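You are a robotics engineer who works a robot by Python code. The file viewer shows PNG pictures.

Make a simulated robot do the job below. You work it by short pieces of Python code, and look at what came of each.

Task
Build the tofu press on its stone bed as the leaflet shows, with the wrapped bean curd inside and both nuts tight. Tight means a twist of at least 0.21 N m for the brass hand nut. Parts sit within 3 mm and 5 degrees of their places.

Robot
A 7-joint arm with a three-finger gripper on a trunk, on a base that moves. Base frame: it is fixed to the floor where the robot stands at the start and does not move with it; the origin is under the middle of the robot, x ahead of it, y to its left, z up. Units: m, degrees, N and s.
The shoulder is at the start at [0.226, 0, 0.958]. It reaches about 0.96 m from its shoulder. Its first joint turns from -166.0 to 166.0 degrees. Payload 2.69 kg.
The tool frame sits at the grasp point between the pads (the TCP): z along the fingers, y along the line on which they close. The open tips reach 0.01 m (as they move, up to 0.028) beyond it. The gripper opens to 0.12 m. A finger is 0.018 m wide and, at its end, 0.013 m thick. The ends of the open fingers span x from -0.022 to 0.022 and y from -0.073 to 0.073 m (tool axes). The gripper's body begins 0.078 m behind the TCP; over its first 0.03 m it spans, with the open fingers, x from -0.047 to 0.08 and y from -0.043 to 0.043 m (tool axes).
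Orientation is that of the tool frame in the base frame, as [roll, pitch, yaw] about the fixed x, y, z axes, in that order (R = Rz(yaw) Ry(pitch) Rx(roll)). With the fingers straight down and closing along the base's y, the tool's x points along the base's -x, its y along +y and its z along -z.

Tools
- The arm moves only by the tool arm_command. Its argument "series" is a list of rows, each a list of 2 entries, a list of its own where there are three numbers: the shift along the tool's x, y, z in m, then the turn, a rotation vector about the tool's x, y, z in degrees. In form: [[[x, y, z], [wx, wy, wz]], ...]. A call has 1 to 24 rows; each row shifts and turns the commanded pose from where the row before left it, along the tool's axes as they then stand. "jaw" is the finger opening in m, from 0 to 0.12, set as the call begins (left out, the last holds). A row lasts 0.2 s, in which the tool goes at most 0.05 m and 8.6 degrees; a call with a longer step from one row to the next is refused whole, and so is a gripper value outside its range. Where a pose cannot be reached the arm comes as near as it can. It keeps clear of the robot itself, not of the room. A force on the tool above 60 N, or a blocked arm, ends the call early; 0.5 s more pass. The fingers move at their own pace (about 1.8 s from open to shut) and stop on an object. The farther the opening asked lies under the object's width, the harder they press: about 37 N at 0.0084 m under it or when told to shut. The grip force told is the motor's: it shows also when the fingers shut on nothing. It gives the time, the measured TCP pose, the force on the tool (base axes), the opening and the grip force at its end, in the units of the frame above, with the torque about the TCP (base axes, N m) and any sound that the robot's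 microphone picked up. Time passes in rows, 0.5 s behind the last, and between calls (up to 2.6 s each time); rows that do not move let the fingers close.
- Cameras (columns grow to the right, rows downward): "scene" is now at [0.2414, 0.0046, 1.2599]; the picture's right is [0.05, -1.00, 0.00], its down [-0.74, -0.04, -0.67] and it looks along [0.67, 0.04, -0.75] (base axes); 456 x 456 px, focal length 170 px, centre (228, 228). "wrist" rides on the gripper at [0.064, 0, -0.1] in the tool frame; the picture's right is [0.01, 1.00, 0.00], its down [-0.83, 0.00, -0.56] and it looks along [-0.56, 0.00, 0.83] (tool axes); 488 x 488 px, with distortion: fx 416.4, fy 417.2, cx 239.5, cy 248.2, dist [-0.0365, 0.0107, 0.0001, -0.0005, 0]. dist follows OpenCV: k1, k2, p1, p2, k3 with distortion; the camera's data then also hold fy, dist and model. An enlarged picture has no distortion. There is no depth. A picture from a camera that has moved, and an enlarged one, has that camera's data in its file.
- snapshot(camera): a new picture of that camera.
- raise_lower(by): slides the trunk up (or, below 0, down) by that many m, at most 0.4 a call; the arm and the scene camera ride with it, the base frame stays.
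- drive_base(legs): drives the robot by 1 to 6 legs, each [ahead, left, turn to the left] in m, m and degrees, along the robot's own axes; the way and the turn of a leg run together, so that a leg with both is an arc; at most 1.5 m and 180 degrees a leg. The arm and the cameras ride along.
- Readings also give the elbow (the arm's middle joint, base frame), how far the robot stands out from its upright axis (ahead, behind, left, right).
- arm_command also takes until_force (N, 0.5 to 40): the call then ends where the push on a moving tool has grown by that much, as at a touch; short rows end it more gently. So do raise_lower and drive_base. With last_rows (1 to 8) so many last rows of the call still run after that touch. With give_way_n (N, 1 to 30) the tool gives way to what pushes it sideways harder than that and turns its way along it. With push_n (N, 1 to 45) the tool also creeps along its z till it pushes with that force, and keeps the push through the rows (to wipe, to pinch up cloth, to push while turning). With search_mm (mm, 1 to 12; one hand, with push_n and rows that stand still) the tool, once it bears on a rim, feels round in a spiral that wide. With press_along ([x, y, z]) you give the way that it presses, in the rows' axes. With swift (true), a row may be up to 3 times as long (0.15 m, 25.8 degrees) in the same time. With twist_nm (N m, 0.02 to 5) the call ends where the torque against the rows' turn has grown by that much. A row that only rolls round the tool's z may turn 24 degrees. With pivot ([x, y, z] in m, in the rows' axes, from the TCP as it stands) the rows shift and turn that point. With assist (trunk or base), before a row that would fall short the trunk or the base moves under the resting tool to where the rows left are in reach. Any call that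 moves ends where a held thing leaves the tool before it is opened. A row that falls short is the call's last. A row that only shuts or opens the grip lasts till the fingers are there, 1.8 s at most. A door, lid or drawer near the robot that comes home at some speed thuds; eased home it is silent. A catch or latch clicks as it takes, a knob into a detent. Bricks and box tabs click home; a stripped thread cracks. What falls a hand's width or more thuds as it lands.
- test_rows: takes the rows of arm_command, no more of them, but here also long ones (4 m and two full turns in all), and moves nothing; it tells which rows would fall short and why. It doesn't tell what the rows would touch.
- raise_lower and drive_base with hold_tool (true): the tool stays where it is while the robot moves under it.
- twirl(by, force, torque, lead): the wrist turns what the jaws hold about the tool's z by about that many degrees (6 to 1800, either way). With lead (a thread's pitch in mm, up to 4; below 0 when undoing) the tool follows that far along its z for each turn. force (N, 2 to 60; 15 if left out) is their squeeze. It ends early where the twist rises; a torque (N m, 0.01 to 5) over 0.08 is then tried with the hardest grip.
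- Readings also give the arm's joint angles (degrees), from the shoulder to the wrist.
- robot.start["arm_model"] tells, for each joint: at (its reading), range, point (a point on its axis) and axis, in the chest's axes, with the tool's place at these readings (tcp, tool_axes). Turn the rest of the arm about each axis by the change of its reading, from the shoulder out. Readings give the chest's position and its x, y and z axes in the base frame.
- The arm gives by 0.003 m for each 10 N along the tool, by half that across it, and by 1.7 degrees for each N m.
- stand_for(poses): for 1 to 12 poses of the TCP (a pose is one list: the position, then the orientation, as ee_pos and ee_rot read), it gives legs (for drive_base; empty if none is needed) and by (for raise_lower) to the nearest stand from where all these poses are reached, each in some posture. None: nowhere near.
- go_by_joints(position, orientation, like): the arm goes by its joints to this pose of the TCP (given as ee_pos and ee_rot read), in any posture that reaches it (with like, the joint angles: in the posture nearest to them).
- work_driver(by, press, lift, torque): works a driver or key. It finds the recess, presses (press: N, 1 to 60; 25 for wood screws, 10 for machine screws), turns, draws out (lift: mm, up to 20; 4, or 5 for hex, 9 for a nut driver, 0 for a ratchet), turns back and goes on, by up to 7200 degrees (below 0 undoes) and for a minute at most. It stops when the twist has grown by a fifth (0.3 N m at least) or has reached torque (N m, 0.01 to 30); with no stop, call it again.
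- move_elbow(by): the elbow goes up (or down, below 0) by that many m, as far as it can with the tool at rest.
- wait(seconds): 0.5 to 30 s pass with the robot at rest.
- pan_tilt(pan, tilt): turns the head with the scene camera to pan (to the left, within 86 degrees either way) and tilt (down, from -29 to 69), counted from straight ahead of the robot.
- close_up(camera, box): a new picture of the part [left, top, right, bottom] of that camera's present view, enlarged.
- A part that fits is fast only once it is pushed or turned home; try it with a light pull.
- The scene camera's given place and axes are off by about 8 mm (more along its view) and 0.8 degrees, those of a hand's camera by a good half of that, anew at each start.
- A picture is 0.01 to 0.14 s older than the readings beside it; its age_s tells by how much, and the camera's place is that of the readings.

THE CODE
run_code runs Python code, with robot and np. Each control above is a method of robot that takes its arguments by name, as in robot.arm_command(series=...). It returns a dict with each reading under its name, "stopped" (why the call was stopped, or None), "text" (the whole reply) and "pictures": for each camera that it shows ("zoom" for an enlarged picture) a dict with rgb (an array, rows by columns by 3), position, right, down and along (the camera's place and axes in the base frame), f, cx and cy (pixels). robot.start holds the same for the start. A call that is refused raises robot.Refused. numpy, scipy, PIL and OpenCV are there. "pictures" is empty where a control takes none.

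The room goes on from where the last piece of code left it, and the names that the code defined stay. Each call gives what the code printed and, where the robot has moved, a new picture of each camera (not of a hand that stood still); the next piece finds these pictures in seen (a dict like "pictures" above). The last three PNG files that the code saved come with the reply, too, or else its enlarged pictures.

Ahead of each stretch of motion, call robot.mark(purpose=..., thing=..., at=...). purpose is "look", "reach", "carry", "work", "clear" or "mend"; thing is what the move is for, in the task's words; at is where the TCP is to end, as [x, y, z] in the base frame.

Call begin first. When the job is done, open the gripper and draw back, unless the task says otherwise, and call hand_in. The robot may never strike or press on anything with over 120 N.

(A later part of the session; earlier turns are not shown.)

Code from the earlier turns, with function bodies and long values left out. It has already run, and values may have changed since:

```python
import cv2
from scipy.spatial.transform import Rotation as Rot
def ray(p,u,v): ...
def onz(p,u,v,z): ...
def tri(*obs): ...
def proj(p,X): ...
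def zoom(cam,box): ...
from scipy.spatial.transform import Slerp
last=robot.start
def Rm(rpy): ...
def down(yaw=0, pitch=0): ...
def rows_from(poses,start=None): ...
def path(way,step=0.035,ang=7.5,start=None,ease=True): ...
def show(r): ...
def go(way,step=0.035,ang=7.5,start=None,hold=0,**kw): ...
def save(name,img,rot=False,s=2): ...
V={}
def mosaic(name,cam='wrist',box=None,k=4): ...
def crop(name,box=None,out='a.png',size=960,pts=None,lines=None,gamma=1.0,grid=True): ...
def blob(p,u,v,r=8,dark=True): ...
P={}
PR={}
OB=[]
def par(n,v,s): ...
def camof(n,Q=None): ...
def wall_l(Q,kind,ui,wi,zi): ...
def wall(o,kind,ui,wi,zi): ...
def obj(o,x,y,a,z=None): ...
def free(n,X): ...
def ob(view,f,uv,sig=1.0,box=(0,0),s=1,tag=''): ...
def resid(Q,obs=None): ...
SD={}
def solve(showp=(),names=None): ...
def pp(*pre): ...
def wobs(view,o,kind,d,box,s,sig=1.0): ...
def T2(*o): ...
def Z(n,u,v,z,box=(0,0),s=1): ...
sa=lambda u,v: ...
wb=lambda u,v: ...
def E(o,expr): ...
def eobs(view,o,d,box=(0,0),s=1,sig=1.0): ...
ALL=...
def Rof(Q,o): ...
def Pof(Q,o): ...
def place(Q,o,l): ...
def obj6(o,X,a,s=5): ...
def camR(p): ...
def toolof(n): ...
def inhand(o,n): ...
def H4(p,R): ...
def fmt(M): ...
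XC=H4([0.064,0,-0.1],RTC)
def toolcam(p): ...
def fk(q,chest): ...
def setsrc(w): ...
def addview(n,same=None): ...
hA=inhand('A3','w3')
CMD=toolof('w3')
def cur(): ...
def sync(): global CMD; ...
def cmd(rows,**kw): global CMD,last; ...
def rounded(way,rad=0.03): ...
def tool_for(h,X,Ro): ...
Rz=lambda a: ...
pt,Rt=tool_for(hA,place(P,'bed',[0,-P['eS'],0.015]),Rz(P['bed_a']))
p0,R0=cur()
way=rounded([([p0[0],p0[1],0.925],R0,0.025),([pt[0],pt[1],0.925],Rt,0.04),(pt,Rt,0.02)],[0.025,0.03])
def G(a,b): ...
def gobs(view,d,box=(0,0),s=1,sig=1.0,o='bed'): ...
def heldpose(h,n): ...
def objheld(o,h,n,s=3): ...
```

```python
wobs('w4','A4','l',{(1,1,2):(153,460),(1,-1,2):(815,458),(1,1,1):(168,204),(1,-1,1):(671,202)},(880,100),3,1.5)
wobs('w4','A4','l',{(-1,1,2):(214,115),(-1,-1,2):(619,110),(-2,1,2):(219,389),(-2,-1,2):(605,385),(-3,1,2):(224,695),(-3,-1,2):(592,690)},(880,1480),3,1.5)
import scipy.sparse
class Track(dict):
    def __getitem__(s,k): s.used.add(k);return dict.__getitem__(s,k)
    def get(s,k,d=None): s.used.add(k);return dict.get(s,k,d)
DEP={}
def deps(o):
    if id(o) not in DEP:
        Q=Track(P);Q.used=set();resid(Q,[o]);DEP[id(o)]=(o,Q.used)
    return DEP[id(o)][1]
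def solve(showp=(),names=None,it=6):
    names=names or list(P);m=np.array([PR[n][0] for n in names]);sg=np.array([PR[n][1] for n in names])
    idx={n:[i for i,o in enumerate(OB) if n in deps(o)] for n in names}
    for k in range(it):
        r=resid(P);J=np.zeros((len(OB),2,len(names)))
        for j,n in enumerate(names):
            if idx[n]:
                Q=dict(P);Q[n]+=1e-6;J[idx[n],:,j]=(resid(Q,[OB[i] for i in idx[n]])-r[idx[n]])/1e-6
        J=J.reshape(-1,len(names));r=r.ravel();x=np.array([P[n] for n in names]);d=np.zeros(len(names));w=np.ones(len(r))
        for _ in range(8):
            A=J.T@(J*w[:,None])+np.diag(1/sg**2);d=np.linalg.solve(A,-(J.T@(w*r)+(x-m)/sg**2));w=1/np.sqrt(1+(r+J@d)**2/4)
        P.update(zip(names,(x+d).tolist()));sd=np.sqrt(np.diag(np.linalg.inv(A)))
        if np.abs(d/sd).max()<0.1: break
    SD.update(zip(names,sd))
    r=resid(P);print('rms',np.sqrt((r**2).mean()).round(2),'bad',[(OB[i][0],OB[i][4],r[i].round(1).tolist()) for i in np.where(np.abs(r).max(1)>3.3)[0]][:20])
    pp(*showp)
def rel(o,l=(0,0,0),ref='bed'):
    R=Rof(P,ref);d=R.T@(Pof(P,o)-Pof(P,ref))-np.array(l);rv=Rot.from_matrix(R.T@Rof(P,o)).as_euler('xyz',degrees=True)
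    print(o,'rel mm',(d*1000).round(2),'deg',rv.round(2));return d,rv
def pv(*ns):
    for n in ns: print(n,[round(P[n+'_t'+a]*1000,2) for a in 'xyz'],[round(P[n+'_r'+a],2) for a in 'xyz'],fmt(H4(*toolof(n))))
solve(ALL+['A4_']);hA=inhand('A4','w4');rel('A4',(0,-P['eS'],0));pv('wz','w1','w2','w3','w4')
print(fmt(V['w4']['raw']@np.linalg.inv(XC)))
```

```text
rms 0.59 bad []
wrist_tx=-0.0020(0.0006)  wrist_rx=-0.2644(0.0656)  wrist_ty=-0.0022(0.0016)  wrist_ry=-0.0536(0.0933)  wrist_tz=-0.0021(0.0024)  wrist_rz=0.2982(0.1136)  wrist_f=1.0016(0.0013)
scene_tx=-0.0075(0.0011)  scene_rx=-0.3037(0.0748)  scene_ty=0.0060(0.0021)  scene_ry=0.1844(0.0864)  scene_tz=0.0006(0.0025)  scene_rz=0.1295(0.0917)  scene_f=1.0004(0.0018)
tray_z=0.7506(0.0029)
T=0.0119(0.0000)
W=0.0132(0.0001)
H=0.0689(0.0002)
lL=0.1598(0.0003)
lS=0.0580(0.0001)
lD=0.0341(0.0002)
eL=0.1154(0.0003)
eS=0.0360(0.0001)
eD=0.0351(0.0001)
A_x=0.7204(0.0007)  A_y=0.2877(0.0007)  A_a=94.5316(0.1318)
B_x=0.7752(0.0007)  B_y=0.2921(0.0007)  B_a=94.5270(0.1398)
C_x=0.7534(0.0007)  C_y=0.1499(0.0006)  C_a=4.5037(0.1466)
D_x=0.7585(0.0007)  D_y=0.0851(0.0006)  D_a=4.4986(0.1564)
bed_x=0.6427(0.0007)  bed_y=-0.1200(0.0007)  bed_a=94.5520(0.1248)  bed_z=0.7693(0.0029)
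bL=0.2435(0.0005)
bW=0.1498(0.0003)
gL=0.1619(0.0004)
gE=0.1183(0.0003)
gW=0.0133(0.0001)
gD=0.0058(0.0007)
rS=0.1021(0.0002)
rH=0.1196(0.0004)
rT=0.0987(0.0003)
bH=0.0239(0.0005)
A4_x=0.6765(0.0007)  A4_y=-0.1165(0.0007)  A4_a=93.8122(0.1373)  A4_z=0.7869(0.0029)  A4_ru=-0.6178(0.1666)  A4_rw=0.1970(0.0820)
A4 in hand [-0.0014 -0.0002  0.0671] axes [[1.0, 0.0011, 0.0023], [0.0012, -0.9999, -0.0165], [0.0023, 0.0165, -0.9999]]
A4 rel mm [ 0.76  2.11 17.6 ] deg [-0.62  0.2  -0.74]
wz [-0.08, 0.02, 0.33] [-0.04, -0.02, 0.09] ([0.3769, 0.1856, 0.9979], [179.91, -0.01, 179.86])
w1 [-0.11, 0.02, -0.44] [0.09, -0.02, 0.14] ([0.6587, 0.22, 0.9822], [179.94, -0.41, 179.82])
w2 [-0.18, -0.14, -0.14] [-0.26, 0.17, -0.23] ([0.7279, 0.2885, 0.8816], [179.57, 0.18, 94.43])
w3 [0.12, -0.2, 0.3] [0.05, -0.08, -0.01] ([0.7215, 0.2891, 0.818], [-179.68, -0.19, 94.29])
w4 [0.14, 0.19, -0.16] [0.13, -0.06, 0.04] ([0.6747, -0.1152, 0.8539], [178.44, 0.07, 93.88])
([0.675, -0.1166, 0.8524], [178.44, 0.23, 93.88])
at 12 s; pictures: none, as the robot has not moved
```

```python
def mkf(tag):
    if ':' in tag: o,e=tag.split(':');return E(o,e)
    i=tag.index('(');o=tag[:i];return wall(o,'l' if o[0] in 'AB' else 'e',*eval(tag[i:]))
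def oname(tag): return tag.split(':')[0] if ':' in tag else tag[:tag.index('(')]
def track(old,new,mp,hw=None,sr=None,thr=0.9):
    hw=hw or (16 if V[new]['cam']=='wrist' else 6);sr=sr or (35 if V[new]['cam']=='wrist' else 7)
    g0=np.sqrt(V[old]['rgb'].astype(np.float32));g1=np.sqrt(V[new]['rgb'].astype(np.float32));c=camof(new);n=0;tot=0
    for view,f,uv,sig,tag in list(OB):
        if view!=old or oname(tag) not in mp: continue
        o=oname(tag);t2=mp[o]+tag[len(o):];f2=mkf(t2);q=proj(c,f2(P))
        if len(q)>1: continue
        q=q[0];tot+=1
        if not(hw+8<q[0]<g1.shape[1]-hw-8 and hw+8<q[1]<g1.shape[0]-hw-8): continue
        T=cv2.getRectSubPix(g0,(2*hw+1,)*2,tuple(uv-.5));S=cv2.getRectSubPix(g1,(2*(hw+sr)+1,)*2,tuple(q-.5))
        M=cv2.matchTemplate(S,T,cv2.TM_CCOEFF_NORMED);j,i=np.unravel_index(M.argmax(),M.shape)
        if M.max()<thr or min(i,j)==0 or max(i,j)==2*sr: continue
        sub=lambda a,b,c:(a-c)/(2*(a-2*b+c))
        OB.append((new,f2,q+[i-sr+sub(*M[j,i-1:i+2]),j-sr+sub(*M[j-1:j+2,i])],sig,t2));n+=1
    print('tracked',old,new,n,'of',tot)
def corrected(o,n,X,Ro):
    # new commanded pose that brings held object o (as seen in view n) to X,Ro
    D=H4(X,Ro)@np.linalg.inv(H4(Pof(P,o),Rot.from_matrix(Rof(P,o))));Tn=H4(*toolof(n))
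    M=H4(*CMD)@np.linalg.inv(Tn)@D@Tn
    return M[:3,3],Rot.from_matrix(M[:3,:3])
pt,Rt=corrected('A4','w4',place(P,'bed',[0,-P['eS'],0.003]),Rz(P['bed_a']))
r=go([(pt,Rt)],step=0.008,hold=1)
mosaic('w5');addview('w5');mosaic('s5','scene',[233,190,309,266],6);addview('s5')
objheld('A5',hA,'w5');track('w4','w5',{'bed':'bed','A4':'A5'});track('s4','s5',{'bed':'bed','A4':'A5'})
solve();inhand('A5','w5');rel('A5',(0,-P['eS'],0));pv('w5');crop('s5',gamma=.7)
```

```text
t 13.0 pos [0.6779, -0.117, 0.8381] rot [178.9, 0.0, 95.0] F [-0.2, 0.3, -0.5] T [0.01, 0.02, 0.0] gap 0.0121 grip 36.8 stop None
   q [70.5, 101.8, -81.1, 108.8, -76.7, 93.7, -55.3] elbow [0.3769, -0.3199, 1.0359] chest [0.1272, 0.0009, 0.9594]
   + joints allow a turn about the tool's z of [170.0, -110.0]
   cmd ([0.6807, -0.1168, 0.837], [179.4, -0.42, 95.23])
tracked w4 w5 17 of 23
tracked s4 s5 29 of 49
rms 0.6 bad []
A5 in hand [-0.0013 -0.0002  0.0669] axes [[1.0, 0.0016, 0.0002], [0.0016, -0.9999, -0.0165], [0.0002, 0.0165, -0.9999]]
A5 rel mm [-0.59 -0.11  2.02] deg [-0.09  0.04  0.25]
w5 [-0.04, 0.07, 0.29] [0.06, -0.06, 0.02] ([0.6777, -0.1163, 0.8384], [178.96, 0.03, 94.92])
a.png box [0, 0, 456, 456] scale 2.1053
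at 13 s; pictures: scene, wrist, a.png
```

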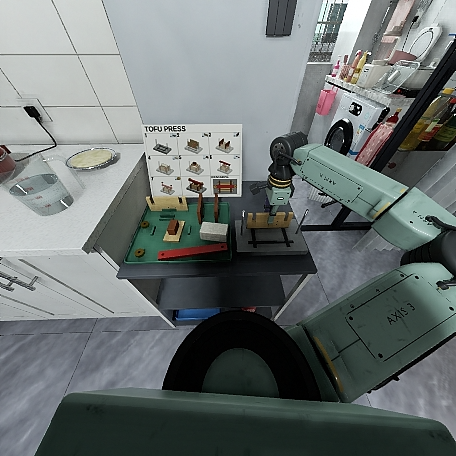

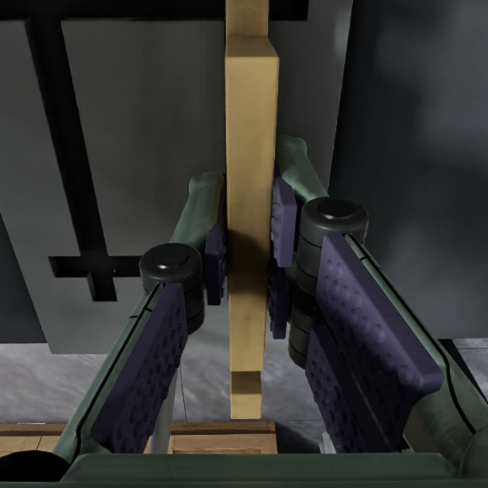

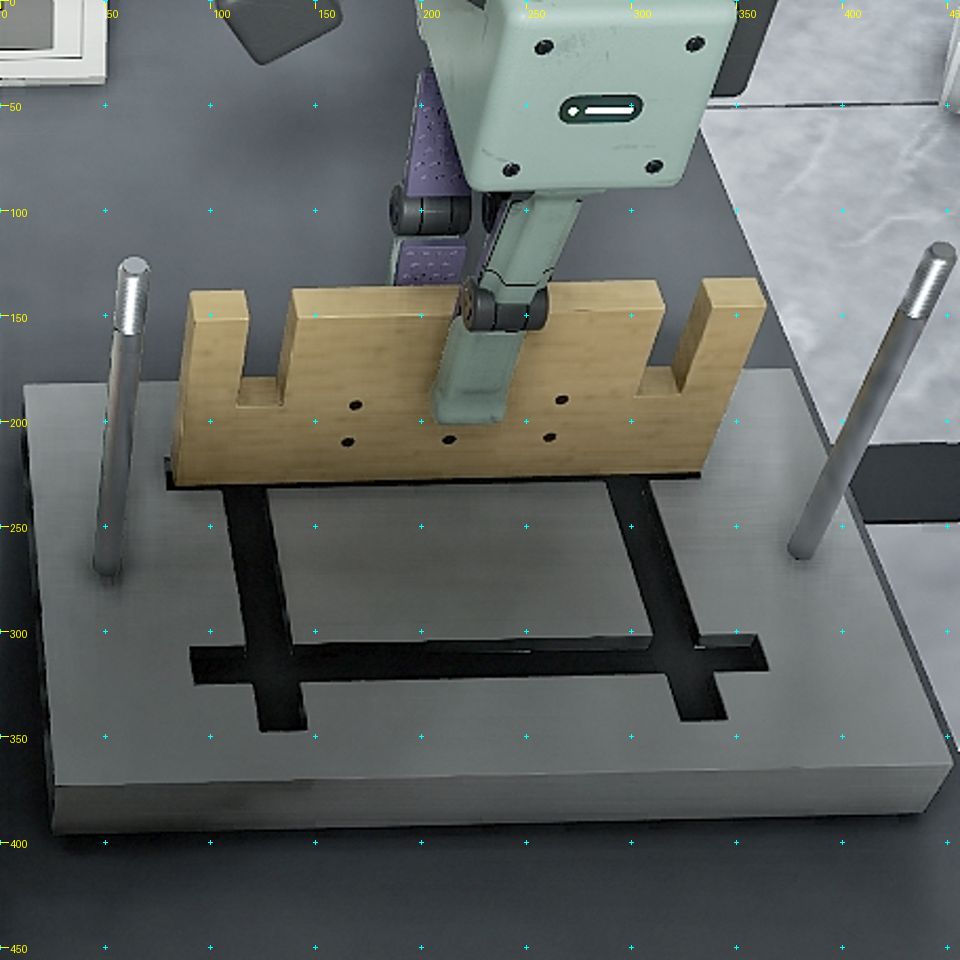

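```python
p1,R1=corrected('A5','w5',place(P,'bed',[-0.0001,-P['eS'],0.001]),Rz(P['bed_a']+0.05))
r=go([(p1,R1,0.001),(p1-[0,0,0.010],R1,0.002)],until_force=6)
```

```text
t 15.0 pos [0.6784, -0.1166, 0.8325] rot [178.9, 0.3, 94.9] F [-0.2, 0.3, -1.4] T [0.01, -0.02, -0.01] gap 0.0121 grip 36.8 stop stopped in row 7: the force on the tool changed by as much as was asked; the commanded pose now lies on the row's line, as far along as the tool got
   q [70.5, 101.5, -81.6, 109.1, -77.2, 93.3, -55.1] elbow [0.3744, -0.3184, 1.0333] chest [0.1273, 0.0008, 0.9593]
   + joints allow a turn about the tool's z of [180.0, -110.0]
   + stopped in row 7 the force on the tool changed by as much as was asked; the commanded pose now lies on the row's line, as far along as the tool got
   cmd ([0.6782, -0.1168, 0.8329], [178.92, 0.29, 94.93])
at 15 s; pictures: scene, wrist
```

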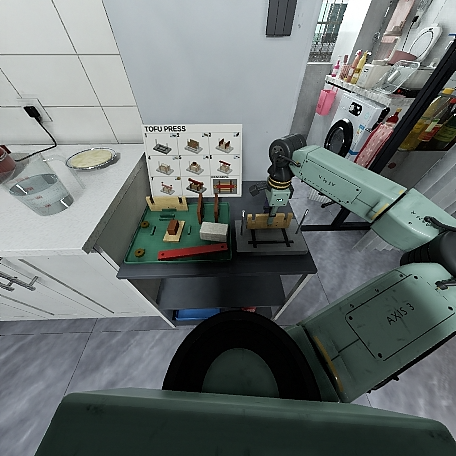

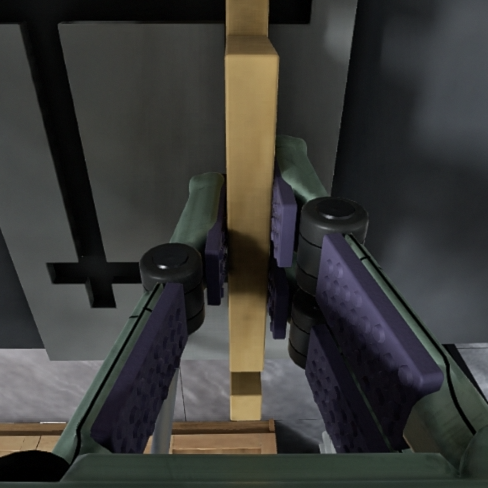

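```python
CMD=(np.array([p1[0],p1[1],0.8315]),R1)
def meas_():
    M=fk(last['joint angles'],np.array(last['chest position'])-0.001)
    return ((np.array(last['ee_pos'])+M[:3,3])/2,Rot.concatenate([Rm(last['ee_rot']),Rot.from_matrix(M[:3,:3])]).mean())
def cmd(rows,**kw):
    global last,CMD
    m0=meas_();r=robot.arm_command(series=rows,**kw);last=r;show(r)
    p,R=CMD;ps=[(p,R)]
    for s,w in rows: p=p+R.apply(s);R=R*Rot.from_rotvec(w,degrees=True);ps.append((p,R))
    if r['stopped'] and "row's line" in r['stopped']:
        m=meas_()[0]+CMD[0]-m0[0];best=None
        for (a,Ra),(b,Rb) in zip(ps,ps[1:]):
            t=np.clip((m-a)@(b-a)/max((b-a)@(b-a),1e-12),0,1);q=a+t*(b-a);d=np.linalg.norm(q-m)
            if best is None or d<=best[0]: best=(d,q,Rb)
        CMD=best[1:]
    elif r['stopped'] or any(k in kw for k in ('push_n','give_way_n','pivot')): sync()
    else: CMD=(p,R)
    print('   cmd',fmt(H4(*CMD)))
    return r
def comp(p,R):
    # commanded pose that should give the true pose p,R near here
    m=meas_();return np.array(p)+CMD[0]-m[0],CMD[1]*m[1].inv()*R
STILL=[[0,0,0],[0,0,0]]
r=go([(CMD[0]-[0,0,0.002],None)])
robot.mark(purpose='clear',thing='first long wall',at=CMD[0].tolist())
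r=cmd([STILL]*2,jaw=0.04)
mosaic('s6','scene',[233,190,309,266],6);addview('s6');crop('s6',gamma=.7)
obj6('Af',place(P,'bed',[0,-P['eS'],-0.006]),P['bed_a'])
track('s5','s6',{'bed':'bed','A5':'Af'});solve();rel('Af',(0,-P['eS'],0))
```

```text
t 15.4 pos [0.6774, -0.1178, 0.8324] rot [178.9, -0.3, 95.0] F [0.1, -0.3, 0.9] T [0.11, 0.03, 0.0] gap 0.0121 grip 36.6 stop None
   q [70.6, 101.2, -81.6, 109.0, -77.1, 93.1, -55.3] elbow [0.3758, -0.318, 1.0328] chest [0.1272, 0.0008, 0.9594]
   + joints allow a turn about the tool's z of [180.0, -110.0]
   cmd ([0.6807, -0.1163, 0.8295], [179.49, -0.46, 95.04])
t 16.3 pos [0.6778, -0.1177, 0.8287] rot [178.9, 0.1, 95.0] F [-0.3, 0.1, -0.5] T [0.01, 0.0, 0.01] gap 0.0404 grip 0.1 stop None
   q [70.5, 101.3, -81.8, 109.1, -77.4, 93.1, -55.1] elbow [0.3763, -0.3192, 1.0339] chest [0.1272, 0.0009, 0.9594]
   + mean force [0.2, 0.02, 0.1]
   + joints allow a turn about the tool's z of [180.0, -110.0]
   cmd ([0.6807, -0.1163, 0.8295], [179.49, -0.46, 95.04])
a.png box [0, 0, 456, 456] scale 2.1053
tracked s5 s6 29 of 29
rms 0.6 bad []
Af rel mm [-3.52 -0.65 -8.77] deg [ 3.22  1.69 -1.69]
at 16 s; pictures: scene, wrist, a.png
```

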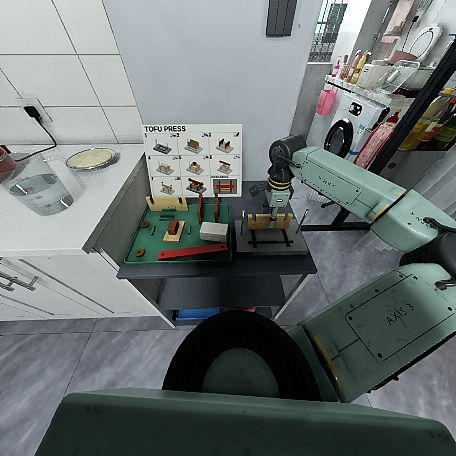

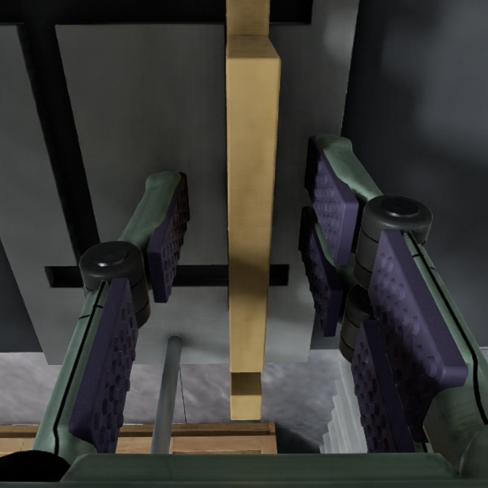

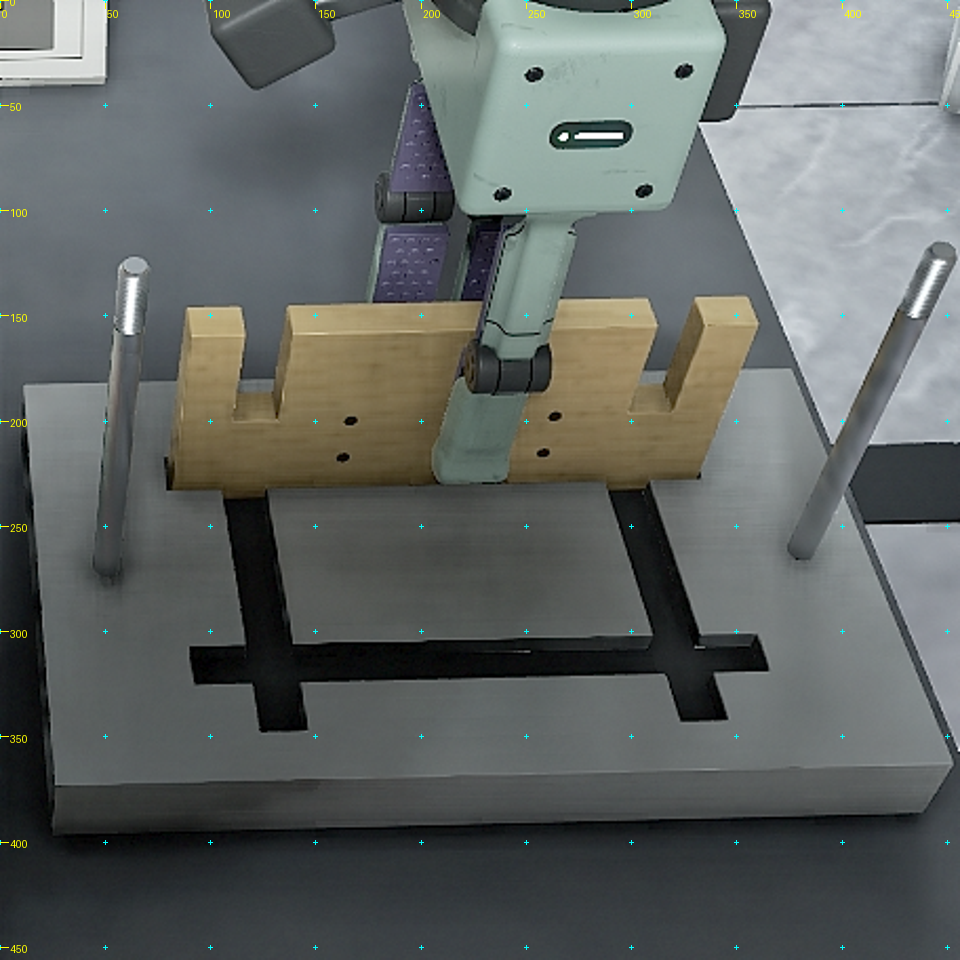

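```python
OB[:]=[o for o in OB if oname(o[4])!='Af']
mosaic('w6');addview('w6');obj6('Af',place(P,'bed',[0,-P['eS'],-0.006]),P['bed_a'])
track('w5','w6',{'bed':'bed','A5':'Af'})
wobs('s6','Af','l',{(3,-1,2):(186,307),(2,-1,2):(241,307),(3,1,2):(189,336),(1,-1,2):(287,306),(-1,-1,2):(649,297),(-1,1,2):(659,326),(-2,-1,2):(695,297),(-3,-1,2):(748,296),(-3,1,2):(759,324),(2,1,1):(233,421),(-1,1,1):(629,412)},(0,0),2.1053,.7)
solve();rel('Af',(0,-P['eS'],0))
p0,R0=CMD;tg=np.array([P['B_x'],P['B_y'],0.816]);RB=down(P['B_a']-180)
robot.mark(purpose='reach',thing='second long wall',at=tg.tolist())
r=go(rounded([([p0[0],p0[1],0.905],R0,0.025),([tg[0],tg[1],0.905],RB,0.045),(tg+[0,0,0.015],RB,0.02)],[0.03,0.035]))
r=go([comp(tg,RB)],step=0.01);print(tg)
```

```text
tracked w5 w6 11 of 17
rms 0.6 bad []
Af rel mm [-0.09  0.17 -4.72] deg [-0.06 -0.02  0.06]
t 19.9 pos [0.7737, 0.2906, 0.8307] rot [179.8, 0.3, 94.4] F [0.6, 0.1, -0.4] T [0.0, -0.01, -0.01] gap 0.0404 grip 0.1 stop None
   q [7.6, 104.5, -93.5, 70.3, -75.5, 91.8, -31.9] elbow [0.5779, -0.0095, 1.0434] chest [0.1272, 0.0009, 0.9594]
   + joints allow a turn about the tool's z of [210.0, -140.0]
   cmd ([0.7751, 0.2921, 0.831], [180.0, 0.0, 94.56])
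t 20.8 pos [0.7746, 0.2917, 0.8163] rot [179.9, 0.3, 94.4] F [0.2, 0.5, 0.2] T [0.02, -0.04, 0.02] gap 0.0404 grip 0.0 stop None
   q [7.4, 103.4, -94.2, 70.3, -76.3, 90.7, -31.9] elbow [0.5772, -0.0115, 1.0404] chest [0.1272, 0.0009, 0.9594]
   + joints allow a turn about the tool's z of [210.0, -140.0]
   cmd ([0.7763, 0.2936, 0.8165], [-179.81, -0.3, 94.75])
[0.77513965 0.29206996 0.816     ]
at 21 s; pictures: scene, wrist, 209_zoom.png, 210_zoom.png, 211_zoom.png
```

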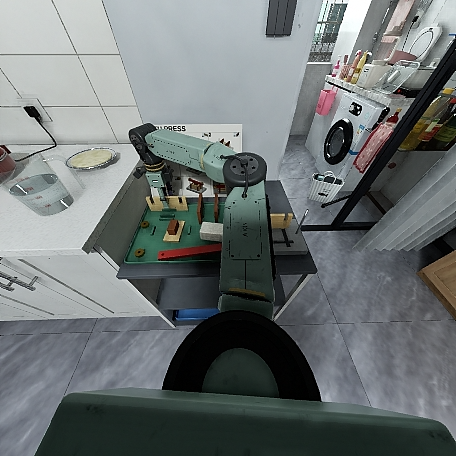

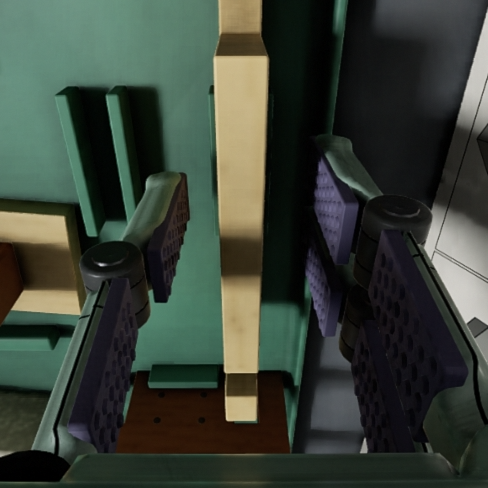

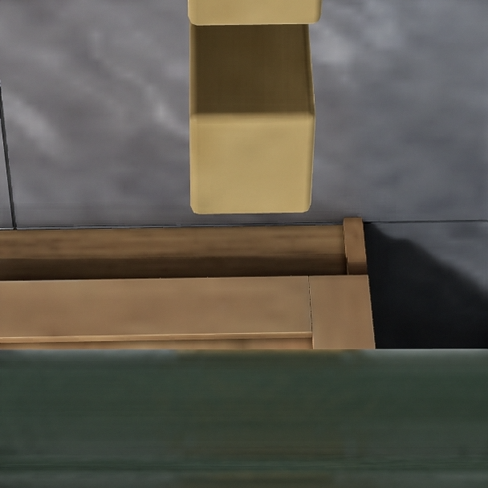

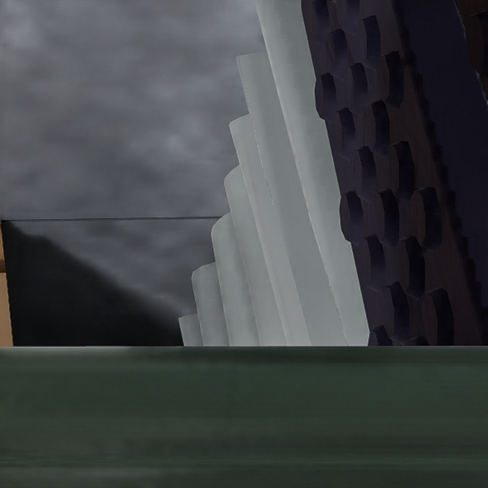

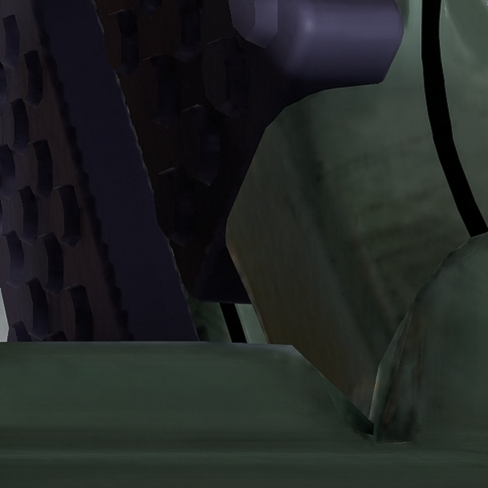

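```python
r=cmd([STILL]*3,jaw=0.0)
assert 0.010<r['finger_gap']<0.014
m=meas_();hB=(hA[0]+[0,0,-0.0012],hA[1])
t5=toolof('w5');OFFbed=(np.array([0.6807,-0.1168,0.837])-t5[0],Rm([179.4,-0.42,95.23])*t5[1].inv())
pt,Rt=tool_for(hB,place(P,'bed',[0,P['eS'],0.008]),Rz(P['bed_a']))
robot.mark(purpose='carry',thing='second long wall',at=(pt-[0,0,0.013]).tolist())
pt=pt+OFFbed[0];Rt=OFFbed[1]*Rt;p0,R0=CMD
r=go(rounded([([p0[0],p0[1],0.935],R0,0.025),([0.70,0.11,0.985],Rt,0.045),([pt[0],pt[1],0.985],Rt,0.04),(pt,Rt,0.025)],[0.03,0.05,0.03]),hold=1)
mosaic('w7');addview('w7');mosaic('s7','scene',[233,190,309,266],6);addview('s7')
crop('w7',gamma=.6,size=1344);crop('s7',out='b.png',gamma=.7,size=1368)
```

```text
t 22.3 pos [0.7745, 0.2917, 0.8162] rot [179.9, 0.3, 94.4] F [0.3, -0.2, -0.5] T [-0.03, 0.04, -0.01] gap 0.012 grip 36.7 stop None
   q [7.4, 103.4, -94.3, 70.4, -76.3, 90.7, -31.9] elbow [0.5772, -0.0115, 1.0404] chest [0.1272, 0.0009, 0.9594]
   + mean force [-0.15, 0.01, 0.08]
   + joints allow a turn about the tool's z of [210.0, -140.0]
   cmd ([0.7763, 0.2936, 0.8165], [-179.81, -0.3, 94.75])
t 27.1 pos [0.6058, -0.1224, 0.8426] rot [179.0, -0.2, 94.5] F [0.8, 0.3, -1.7] T [-0.02, 0.03, -0.02] gap 0.012 grip 36.8 stop None
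   q [80.5, 100.0, -76.2, 121.5, -74.7, 95.4, -51.5] elbow [0.3205, -0.3412, 1.0296] chest [0.1273, 0.0009, 0.9593]
   + joints allow a turn about the tool's z of [110.0, -120.0]
   cmd ([0.6087, -0.122, 0.8418], [179.51, -0.59, 94.99])
a.png box [0, 0, 2016, 2016] scale 0.6667
b.png box [0, 0, 456, 456] scale 3.0
at 27 s; pictures: scene, wrist, a.png, b.png
```

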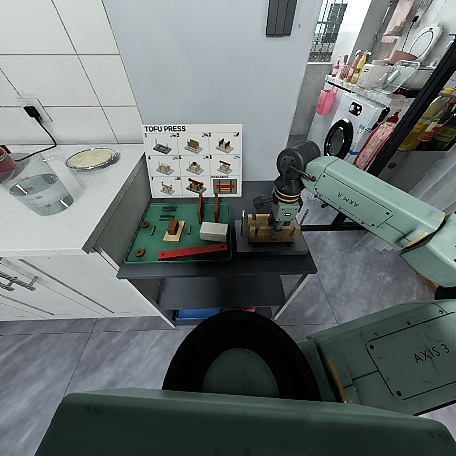

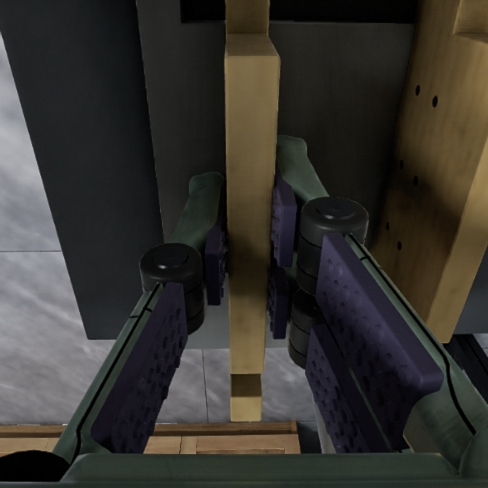

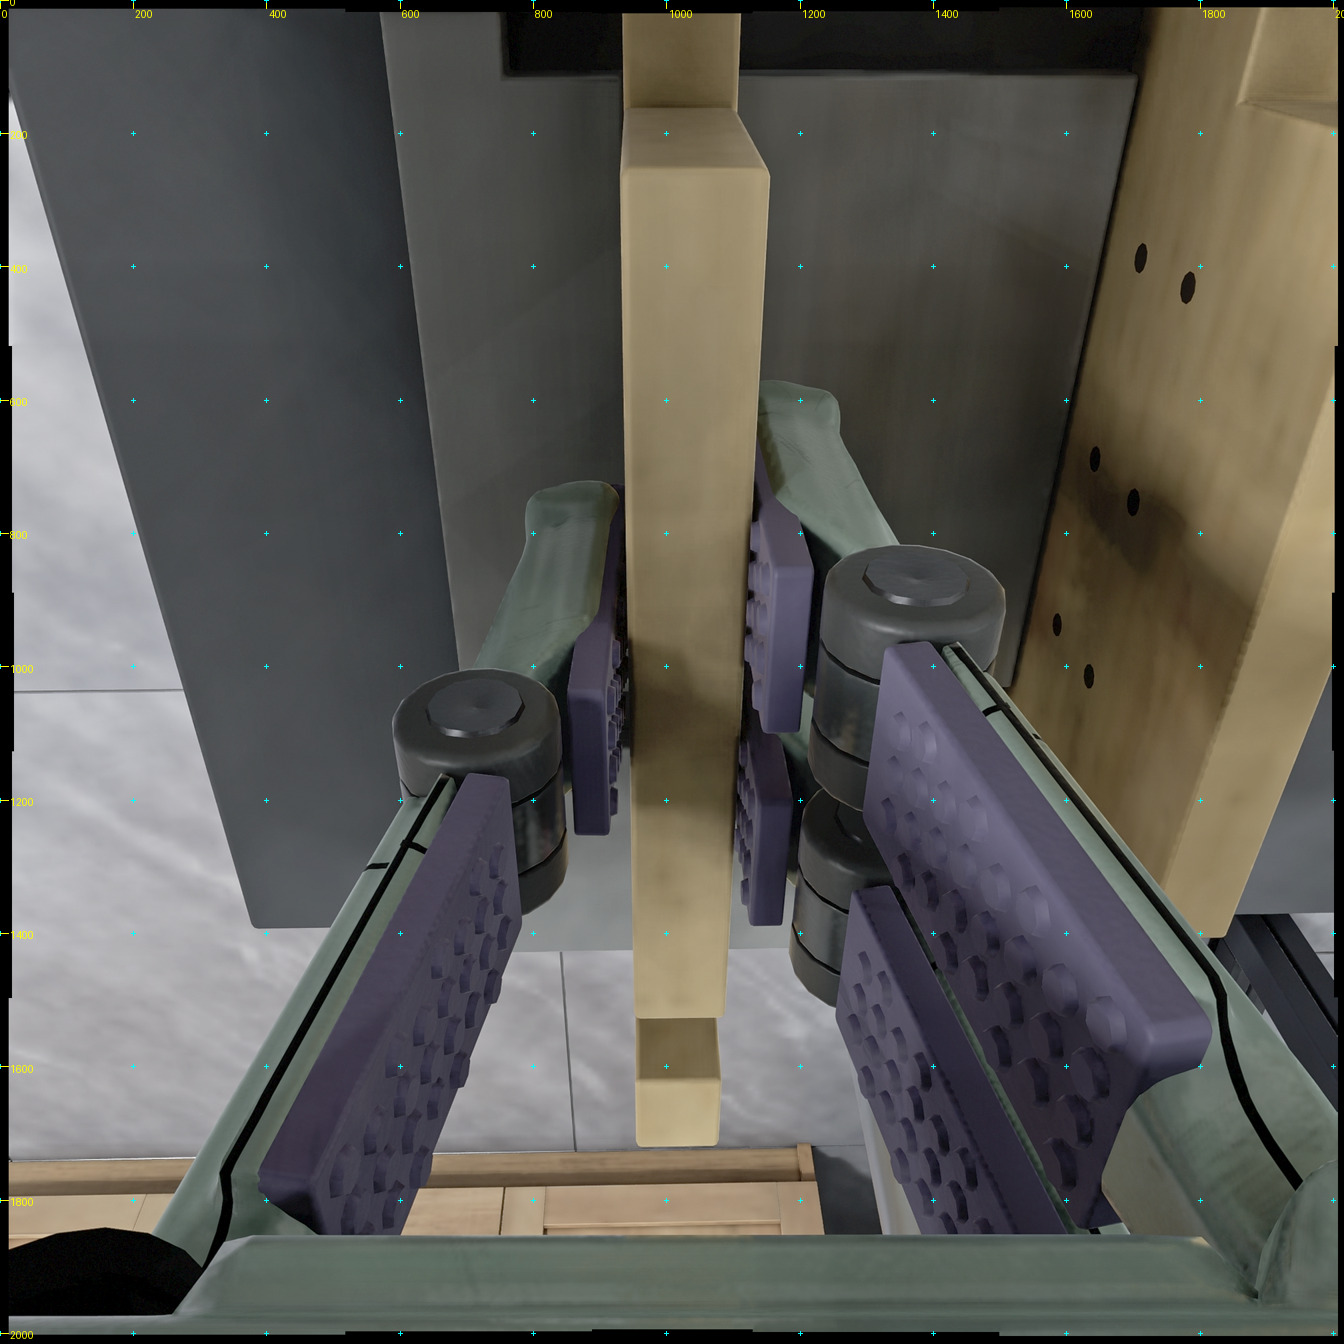

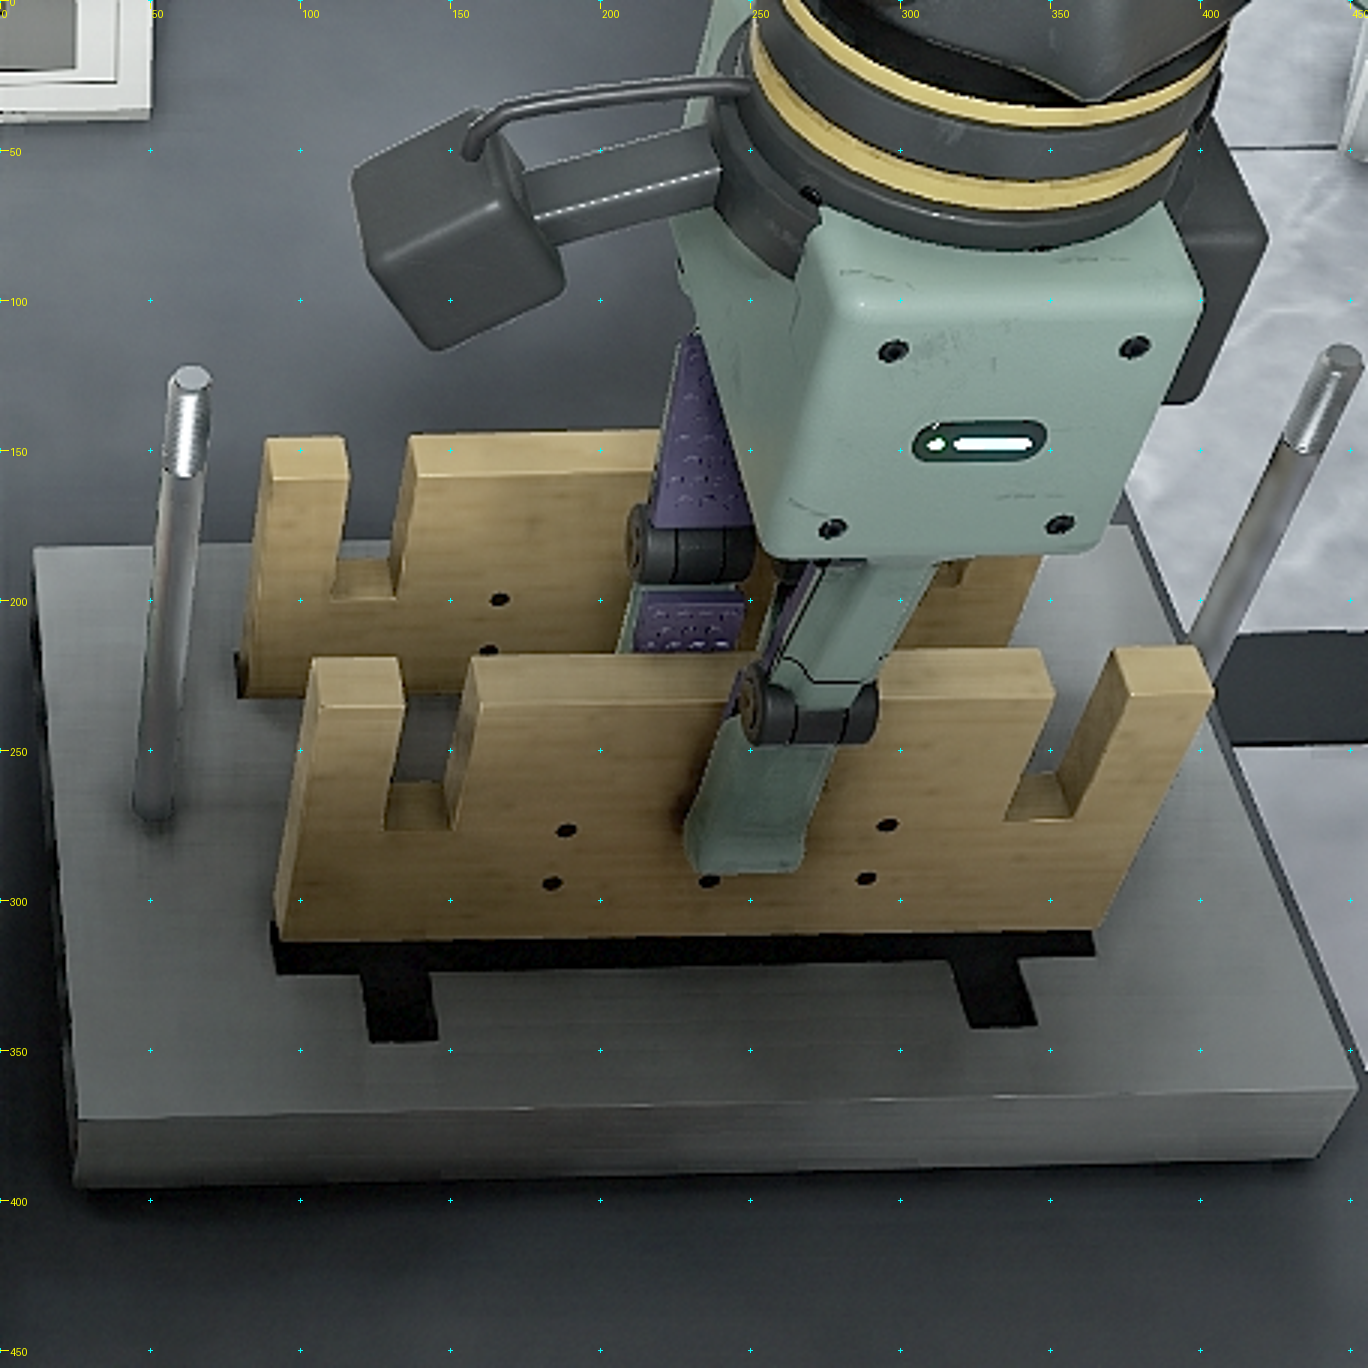

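```python
objheld('B7',hB,'w7');track('w4','w7',{'A4':'B7'},thr=0.8);track('s4','s7',{'bed':'bed'})
gobs('w7',{'+0+2':(502,78),'+0-0':(1137,75),'-0-0':(1012,686)},s=2/3,sig=2)
eobs('w7','bed',[('(0,bW/2,0),(.05,bW/2,0)',(381,14)),('(0,bW/2,0),(.05,bW/2,0)',(459,668)),('(-bL/2,0,0),(-bL/2,.05,0)',(530,952)),('(-bL/2,0,0),(-bL/2,.05,0)',(770,948))],s=2/3,sig=2)
wobs('w7','Af','l',{(1,1,1):(1240,102),(-1,-1,2):(1226,936)},(0,0),2/3,2)
wobs('s7','B7','l',{(3,-1,2):(313,657),(2,-1,2):(398,656),(3,1,2):(319,706),(2,1,2):(405,704),(1,-1,2):(471,655),(1,1,2):(479,704),(-1,-1,2):(1037,648),(-1,1,2):(1057,695),(-2,-1,2):(1113,647),(-2,1,2):(1129,694),(-3,-1,2):(1196,645),(-3,1,2):(1216,693),(3,1,0):(282,942),(-3,1,0):(1099,928),(2,1,1):(384,831),(1,1,1):(452,829),(-1,1,1):(1005,822),(-2,1,1):(1073,820)},(0,0),3,.6)
wobs('s7','Af','l',{(3,-1,2):(265,437),(2,-1,2):(345,436),(3,1,2):(269,478),(2,1,2):(350,477),(1,-1,2):(409,435),(1,1,2):(416,476),(2,1,1):(331,599),(1,1,1):(395,598)},(0,0),3,.6)
solve();hB=inhand('B7','w7');rel('B7',(0,P['eS'],0));rel('Af',(0,-P['eS'],0));pv('w7')
def overlay(n,out='a.png',box=None,**kw):
    c=camof(n);crop(n,box,out,pts=[o[2] for o in OB if o[0]==n],**kw)
overlay('w7',gamma=.6)
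```

```text
tracked w4 w7 7 of 10
tracked s4 s7 12 of 31
rms 0.69 bad [('w7', 'B7(1, 1, 1)', [-0.5, 9.7])]
B7 in hand [-0.0002 -0.0005  0.0652] axes [[1.0, 0.0012, -0.0069], [0.0011, -0.9998, -0.0189], [-0.007, 0.0189, -0.9998]]
B7 rel mm [1.43 0.38 9.44] deg [ 0.12 -0.65 -0.18]
Af rel mm [-0.11  0.05 -4.72] deg [-0.02 -0.03  0.05]
w7 [-0.41, 0.02, -0.58] [0.05, -0.01, -0.02] ([0.606, -0.1217, 0.8438], [179.04, -0.25, 94.54])
a.png box [0, 0, 2016, 2016] scale 0.4762
at 27 s; pictures: a.png
```

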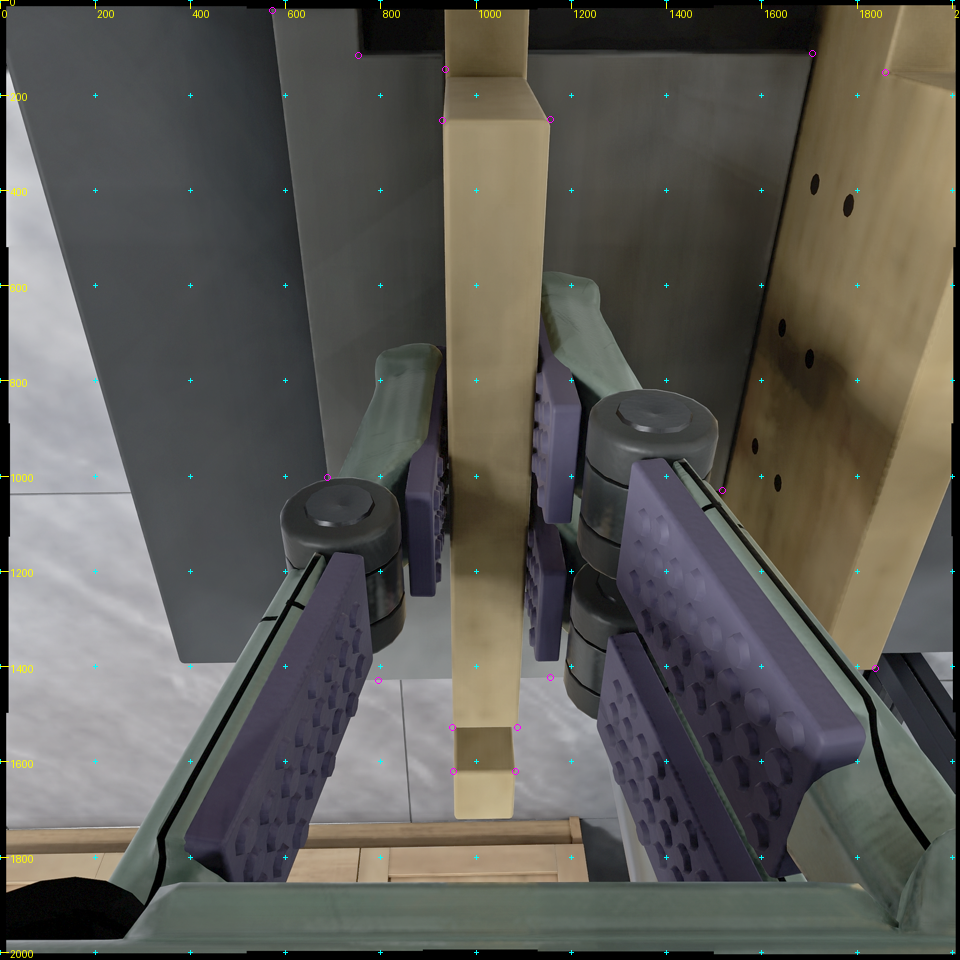

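```python
def prune(th=4.5):
    r=resid(P);keep=np.abs(r).max(1)<th;print('pruned',(~keep).sum());OB[:]=[o for o,k in zip(OB,keep) if k]
prune()
wobs('w7','B7','l',{(1,1,1):(624,108),(1,-1,1):(737,107),(-3,1,2):(637,1147),(-3,-1,2):(719,1145)},(0,0),2/3,1.5)
solve();hB=inhand('B7','w7');rel('B7',(0,P['eS'],0))
p1,R1=corrected('B7','w7',place(P,'bed',[0,P['eS'],0.004]),Rz(P['bed_a']))
r=go([(p1,R1,0.003),(p1-[0,0,0.0093],R1,0.002)],until_force=7,hold=1)
mosaic('s8','scene',[233,190,309,266],6);addview('s8');crop('s8',gamma=.7)
```

```text
pruned 1
rms 0.6 bad []
B7 in hand [-0.0005 -0.0004  0.0654] axes [[1.0, 0.0011, -0.0054], [0.001, -0.9998, -0.0179], [-0.0054, 0.0179, -0.9998]]
B7 rel mm [1.28 0.27 9.31] deg [ 0.09 -0.58 -0.19]
t 29.0 pos [0.6064, -0.1226, 0.8288] rot [179.0, 0.3, 95.1] F [-0.6, -0.1, 2.6] T [-0.02, 0.03, 0.06] gap 0.012 grip 37.4 stop None
   q [80.4, 99.2, -77.8, 122.2, -76.5, 94.6, -51.7] elbow [0.3183, -0.3421, 1.0249] chest [0.1271, 0.0009, 0.9594]
   + joints allow a turn about the tool's z of [130.0, -120.0]
   cmd ([0.6089, -0.1226, 0.8272], [179.42, -0.02, 95.18])
a.png box [0, 0, 456, 456] scale 2.1053
at 29 s; pictures: scene, wrist, a.png
```

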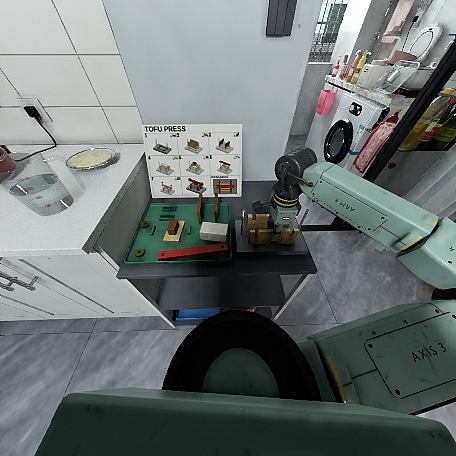

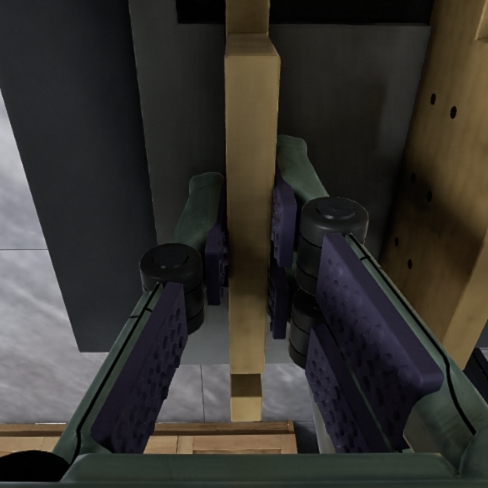

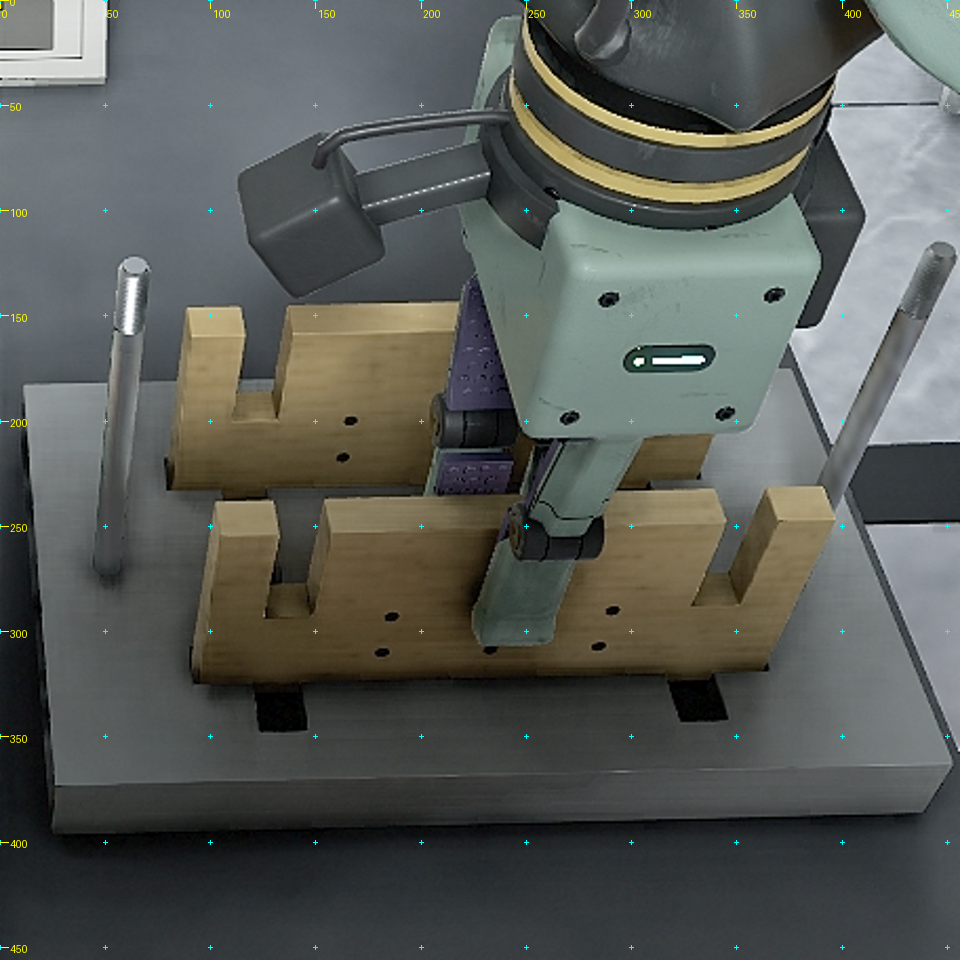

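```python
def toolray(n,u,v):
    o,d=ray(camof(n),u,v);p,R=toolof(n);return R.inv().apply(o-p),R.inv().apply(d)
def tpt(n,u,v,ax,val):
    o,d=toolray(n,u,v);return (o+d*(val-o[ax])/d[ax]).round(4)
print('knuckle',tpt('w7',475*1.5,706*1.5,0,0.011),tpt('w7',393*1.5,725*1.5,0,0.010),'tip',tpt('w7',612*1.5,485*1.5,0,0.009),'padtop',tpt('w7',605*1.5,835*1.5,0,-0.009),'link',tpt('w7',153*1.5,1238*1.5,0,0.008))
print('tip open',tpt('w2',371/.4762,345/.4762,0,0.009),tpt('w2',376/.4762,425/.4762,0,-0.009),tpt('w2',605/.4762,274/.4762,0,0.022))
robot.mark(purpose='clear',thing='second long wall',at=CMD[0].tolist())
r=cmd([STILL]*2,jaw=0.04)
p0,R0=CMD;tg=np.array([P['D_x'],P['D_y'],0.822]);RD=down(P['D_a'])
robot.mark(purpose='reach',thing='first end wall',at=tg.tolist())
r=go(rounded([([p0[0],p0[1],0.945],R0,0.03),([0.70,0.0,0.945],down(-40),0.04),([tg[0],tg[1],0.90],RD,0.04),(tg+[0,0,0.02],RD,0.02)],[0.03,0.05,0.025]))
mosaic('w9');addview('w9');crop('w9',gamma=.6,size=1344)
mosaic('s9','scene',[233,190,309,266],6);addview('s9');crop('s9',out='b.png',gamma=.7,size=1368)
```

```text
knuckle [ 0.011  -0.0178 -0.0217] [ 0.01   -0.0247 -0.0231] tip [ 0.009  -0.0078  0.0289] padtop [-0.009  -0.0074 -0.0158] link [ 0.008  -0.0292 -0.0669]
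tip open [ 0.009  -0.0194  0.0295] [-0.009 -0.02   0.033] [0.022  0.0202 0.0286]
t 30.2 pos [0.6061, -0.124, 0.829] rot [179.0, 0.3, 95.1] F [1.0, -0.3, 0.2] T [0.0, 0.01, 0.03] gap 0.0403 grip 0.2 stop None
   q [80.4, 99.2, -77.9, 122.3, -76.6, 94.5, -51.7] elbow [0.3198, -0.3442, 1.0235] chest [0.1272, 0.0009, 0.9593]
   + mean force [-0.22, -0.08, 1.04]
   + joints allow a turn about the tool's z of [130.0, -120.0]
   cmd ([0.6089, -0.1226, 0.8272], [179.42, -0.02, 95.18])
t 34.5 pos [0.7583, 0.0836, 0.8433] rot [-179.5, 0.4, -176.0] F [0.2, -0.3, 0.0] T [0.0, 0.0, 0.0] gap 0.0403 grip 0.0 stop None
   q [37.8, 100.1, -81.9, 92.2, -80.2, 97.7, -128.4] elbow [0.5269, -0.192, 1.0257] chest [0.1262, 0.0011, 0.9577]
   + joints allow a turn about the tool's z of [310.0, -40.0]
   cmd ([0.7586, 0.085, 0.842], [180.0, 0.0, -175.46])
a.png box [0, 0, 2016, 2016] scale 0.6667
b.png box [0, 0, 456, 456] scale 3.0
at 34 s; pictures: scene, wrist, a.png, b.png
```

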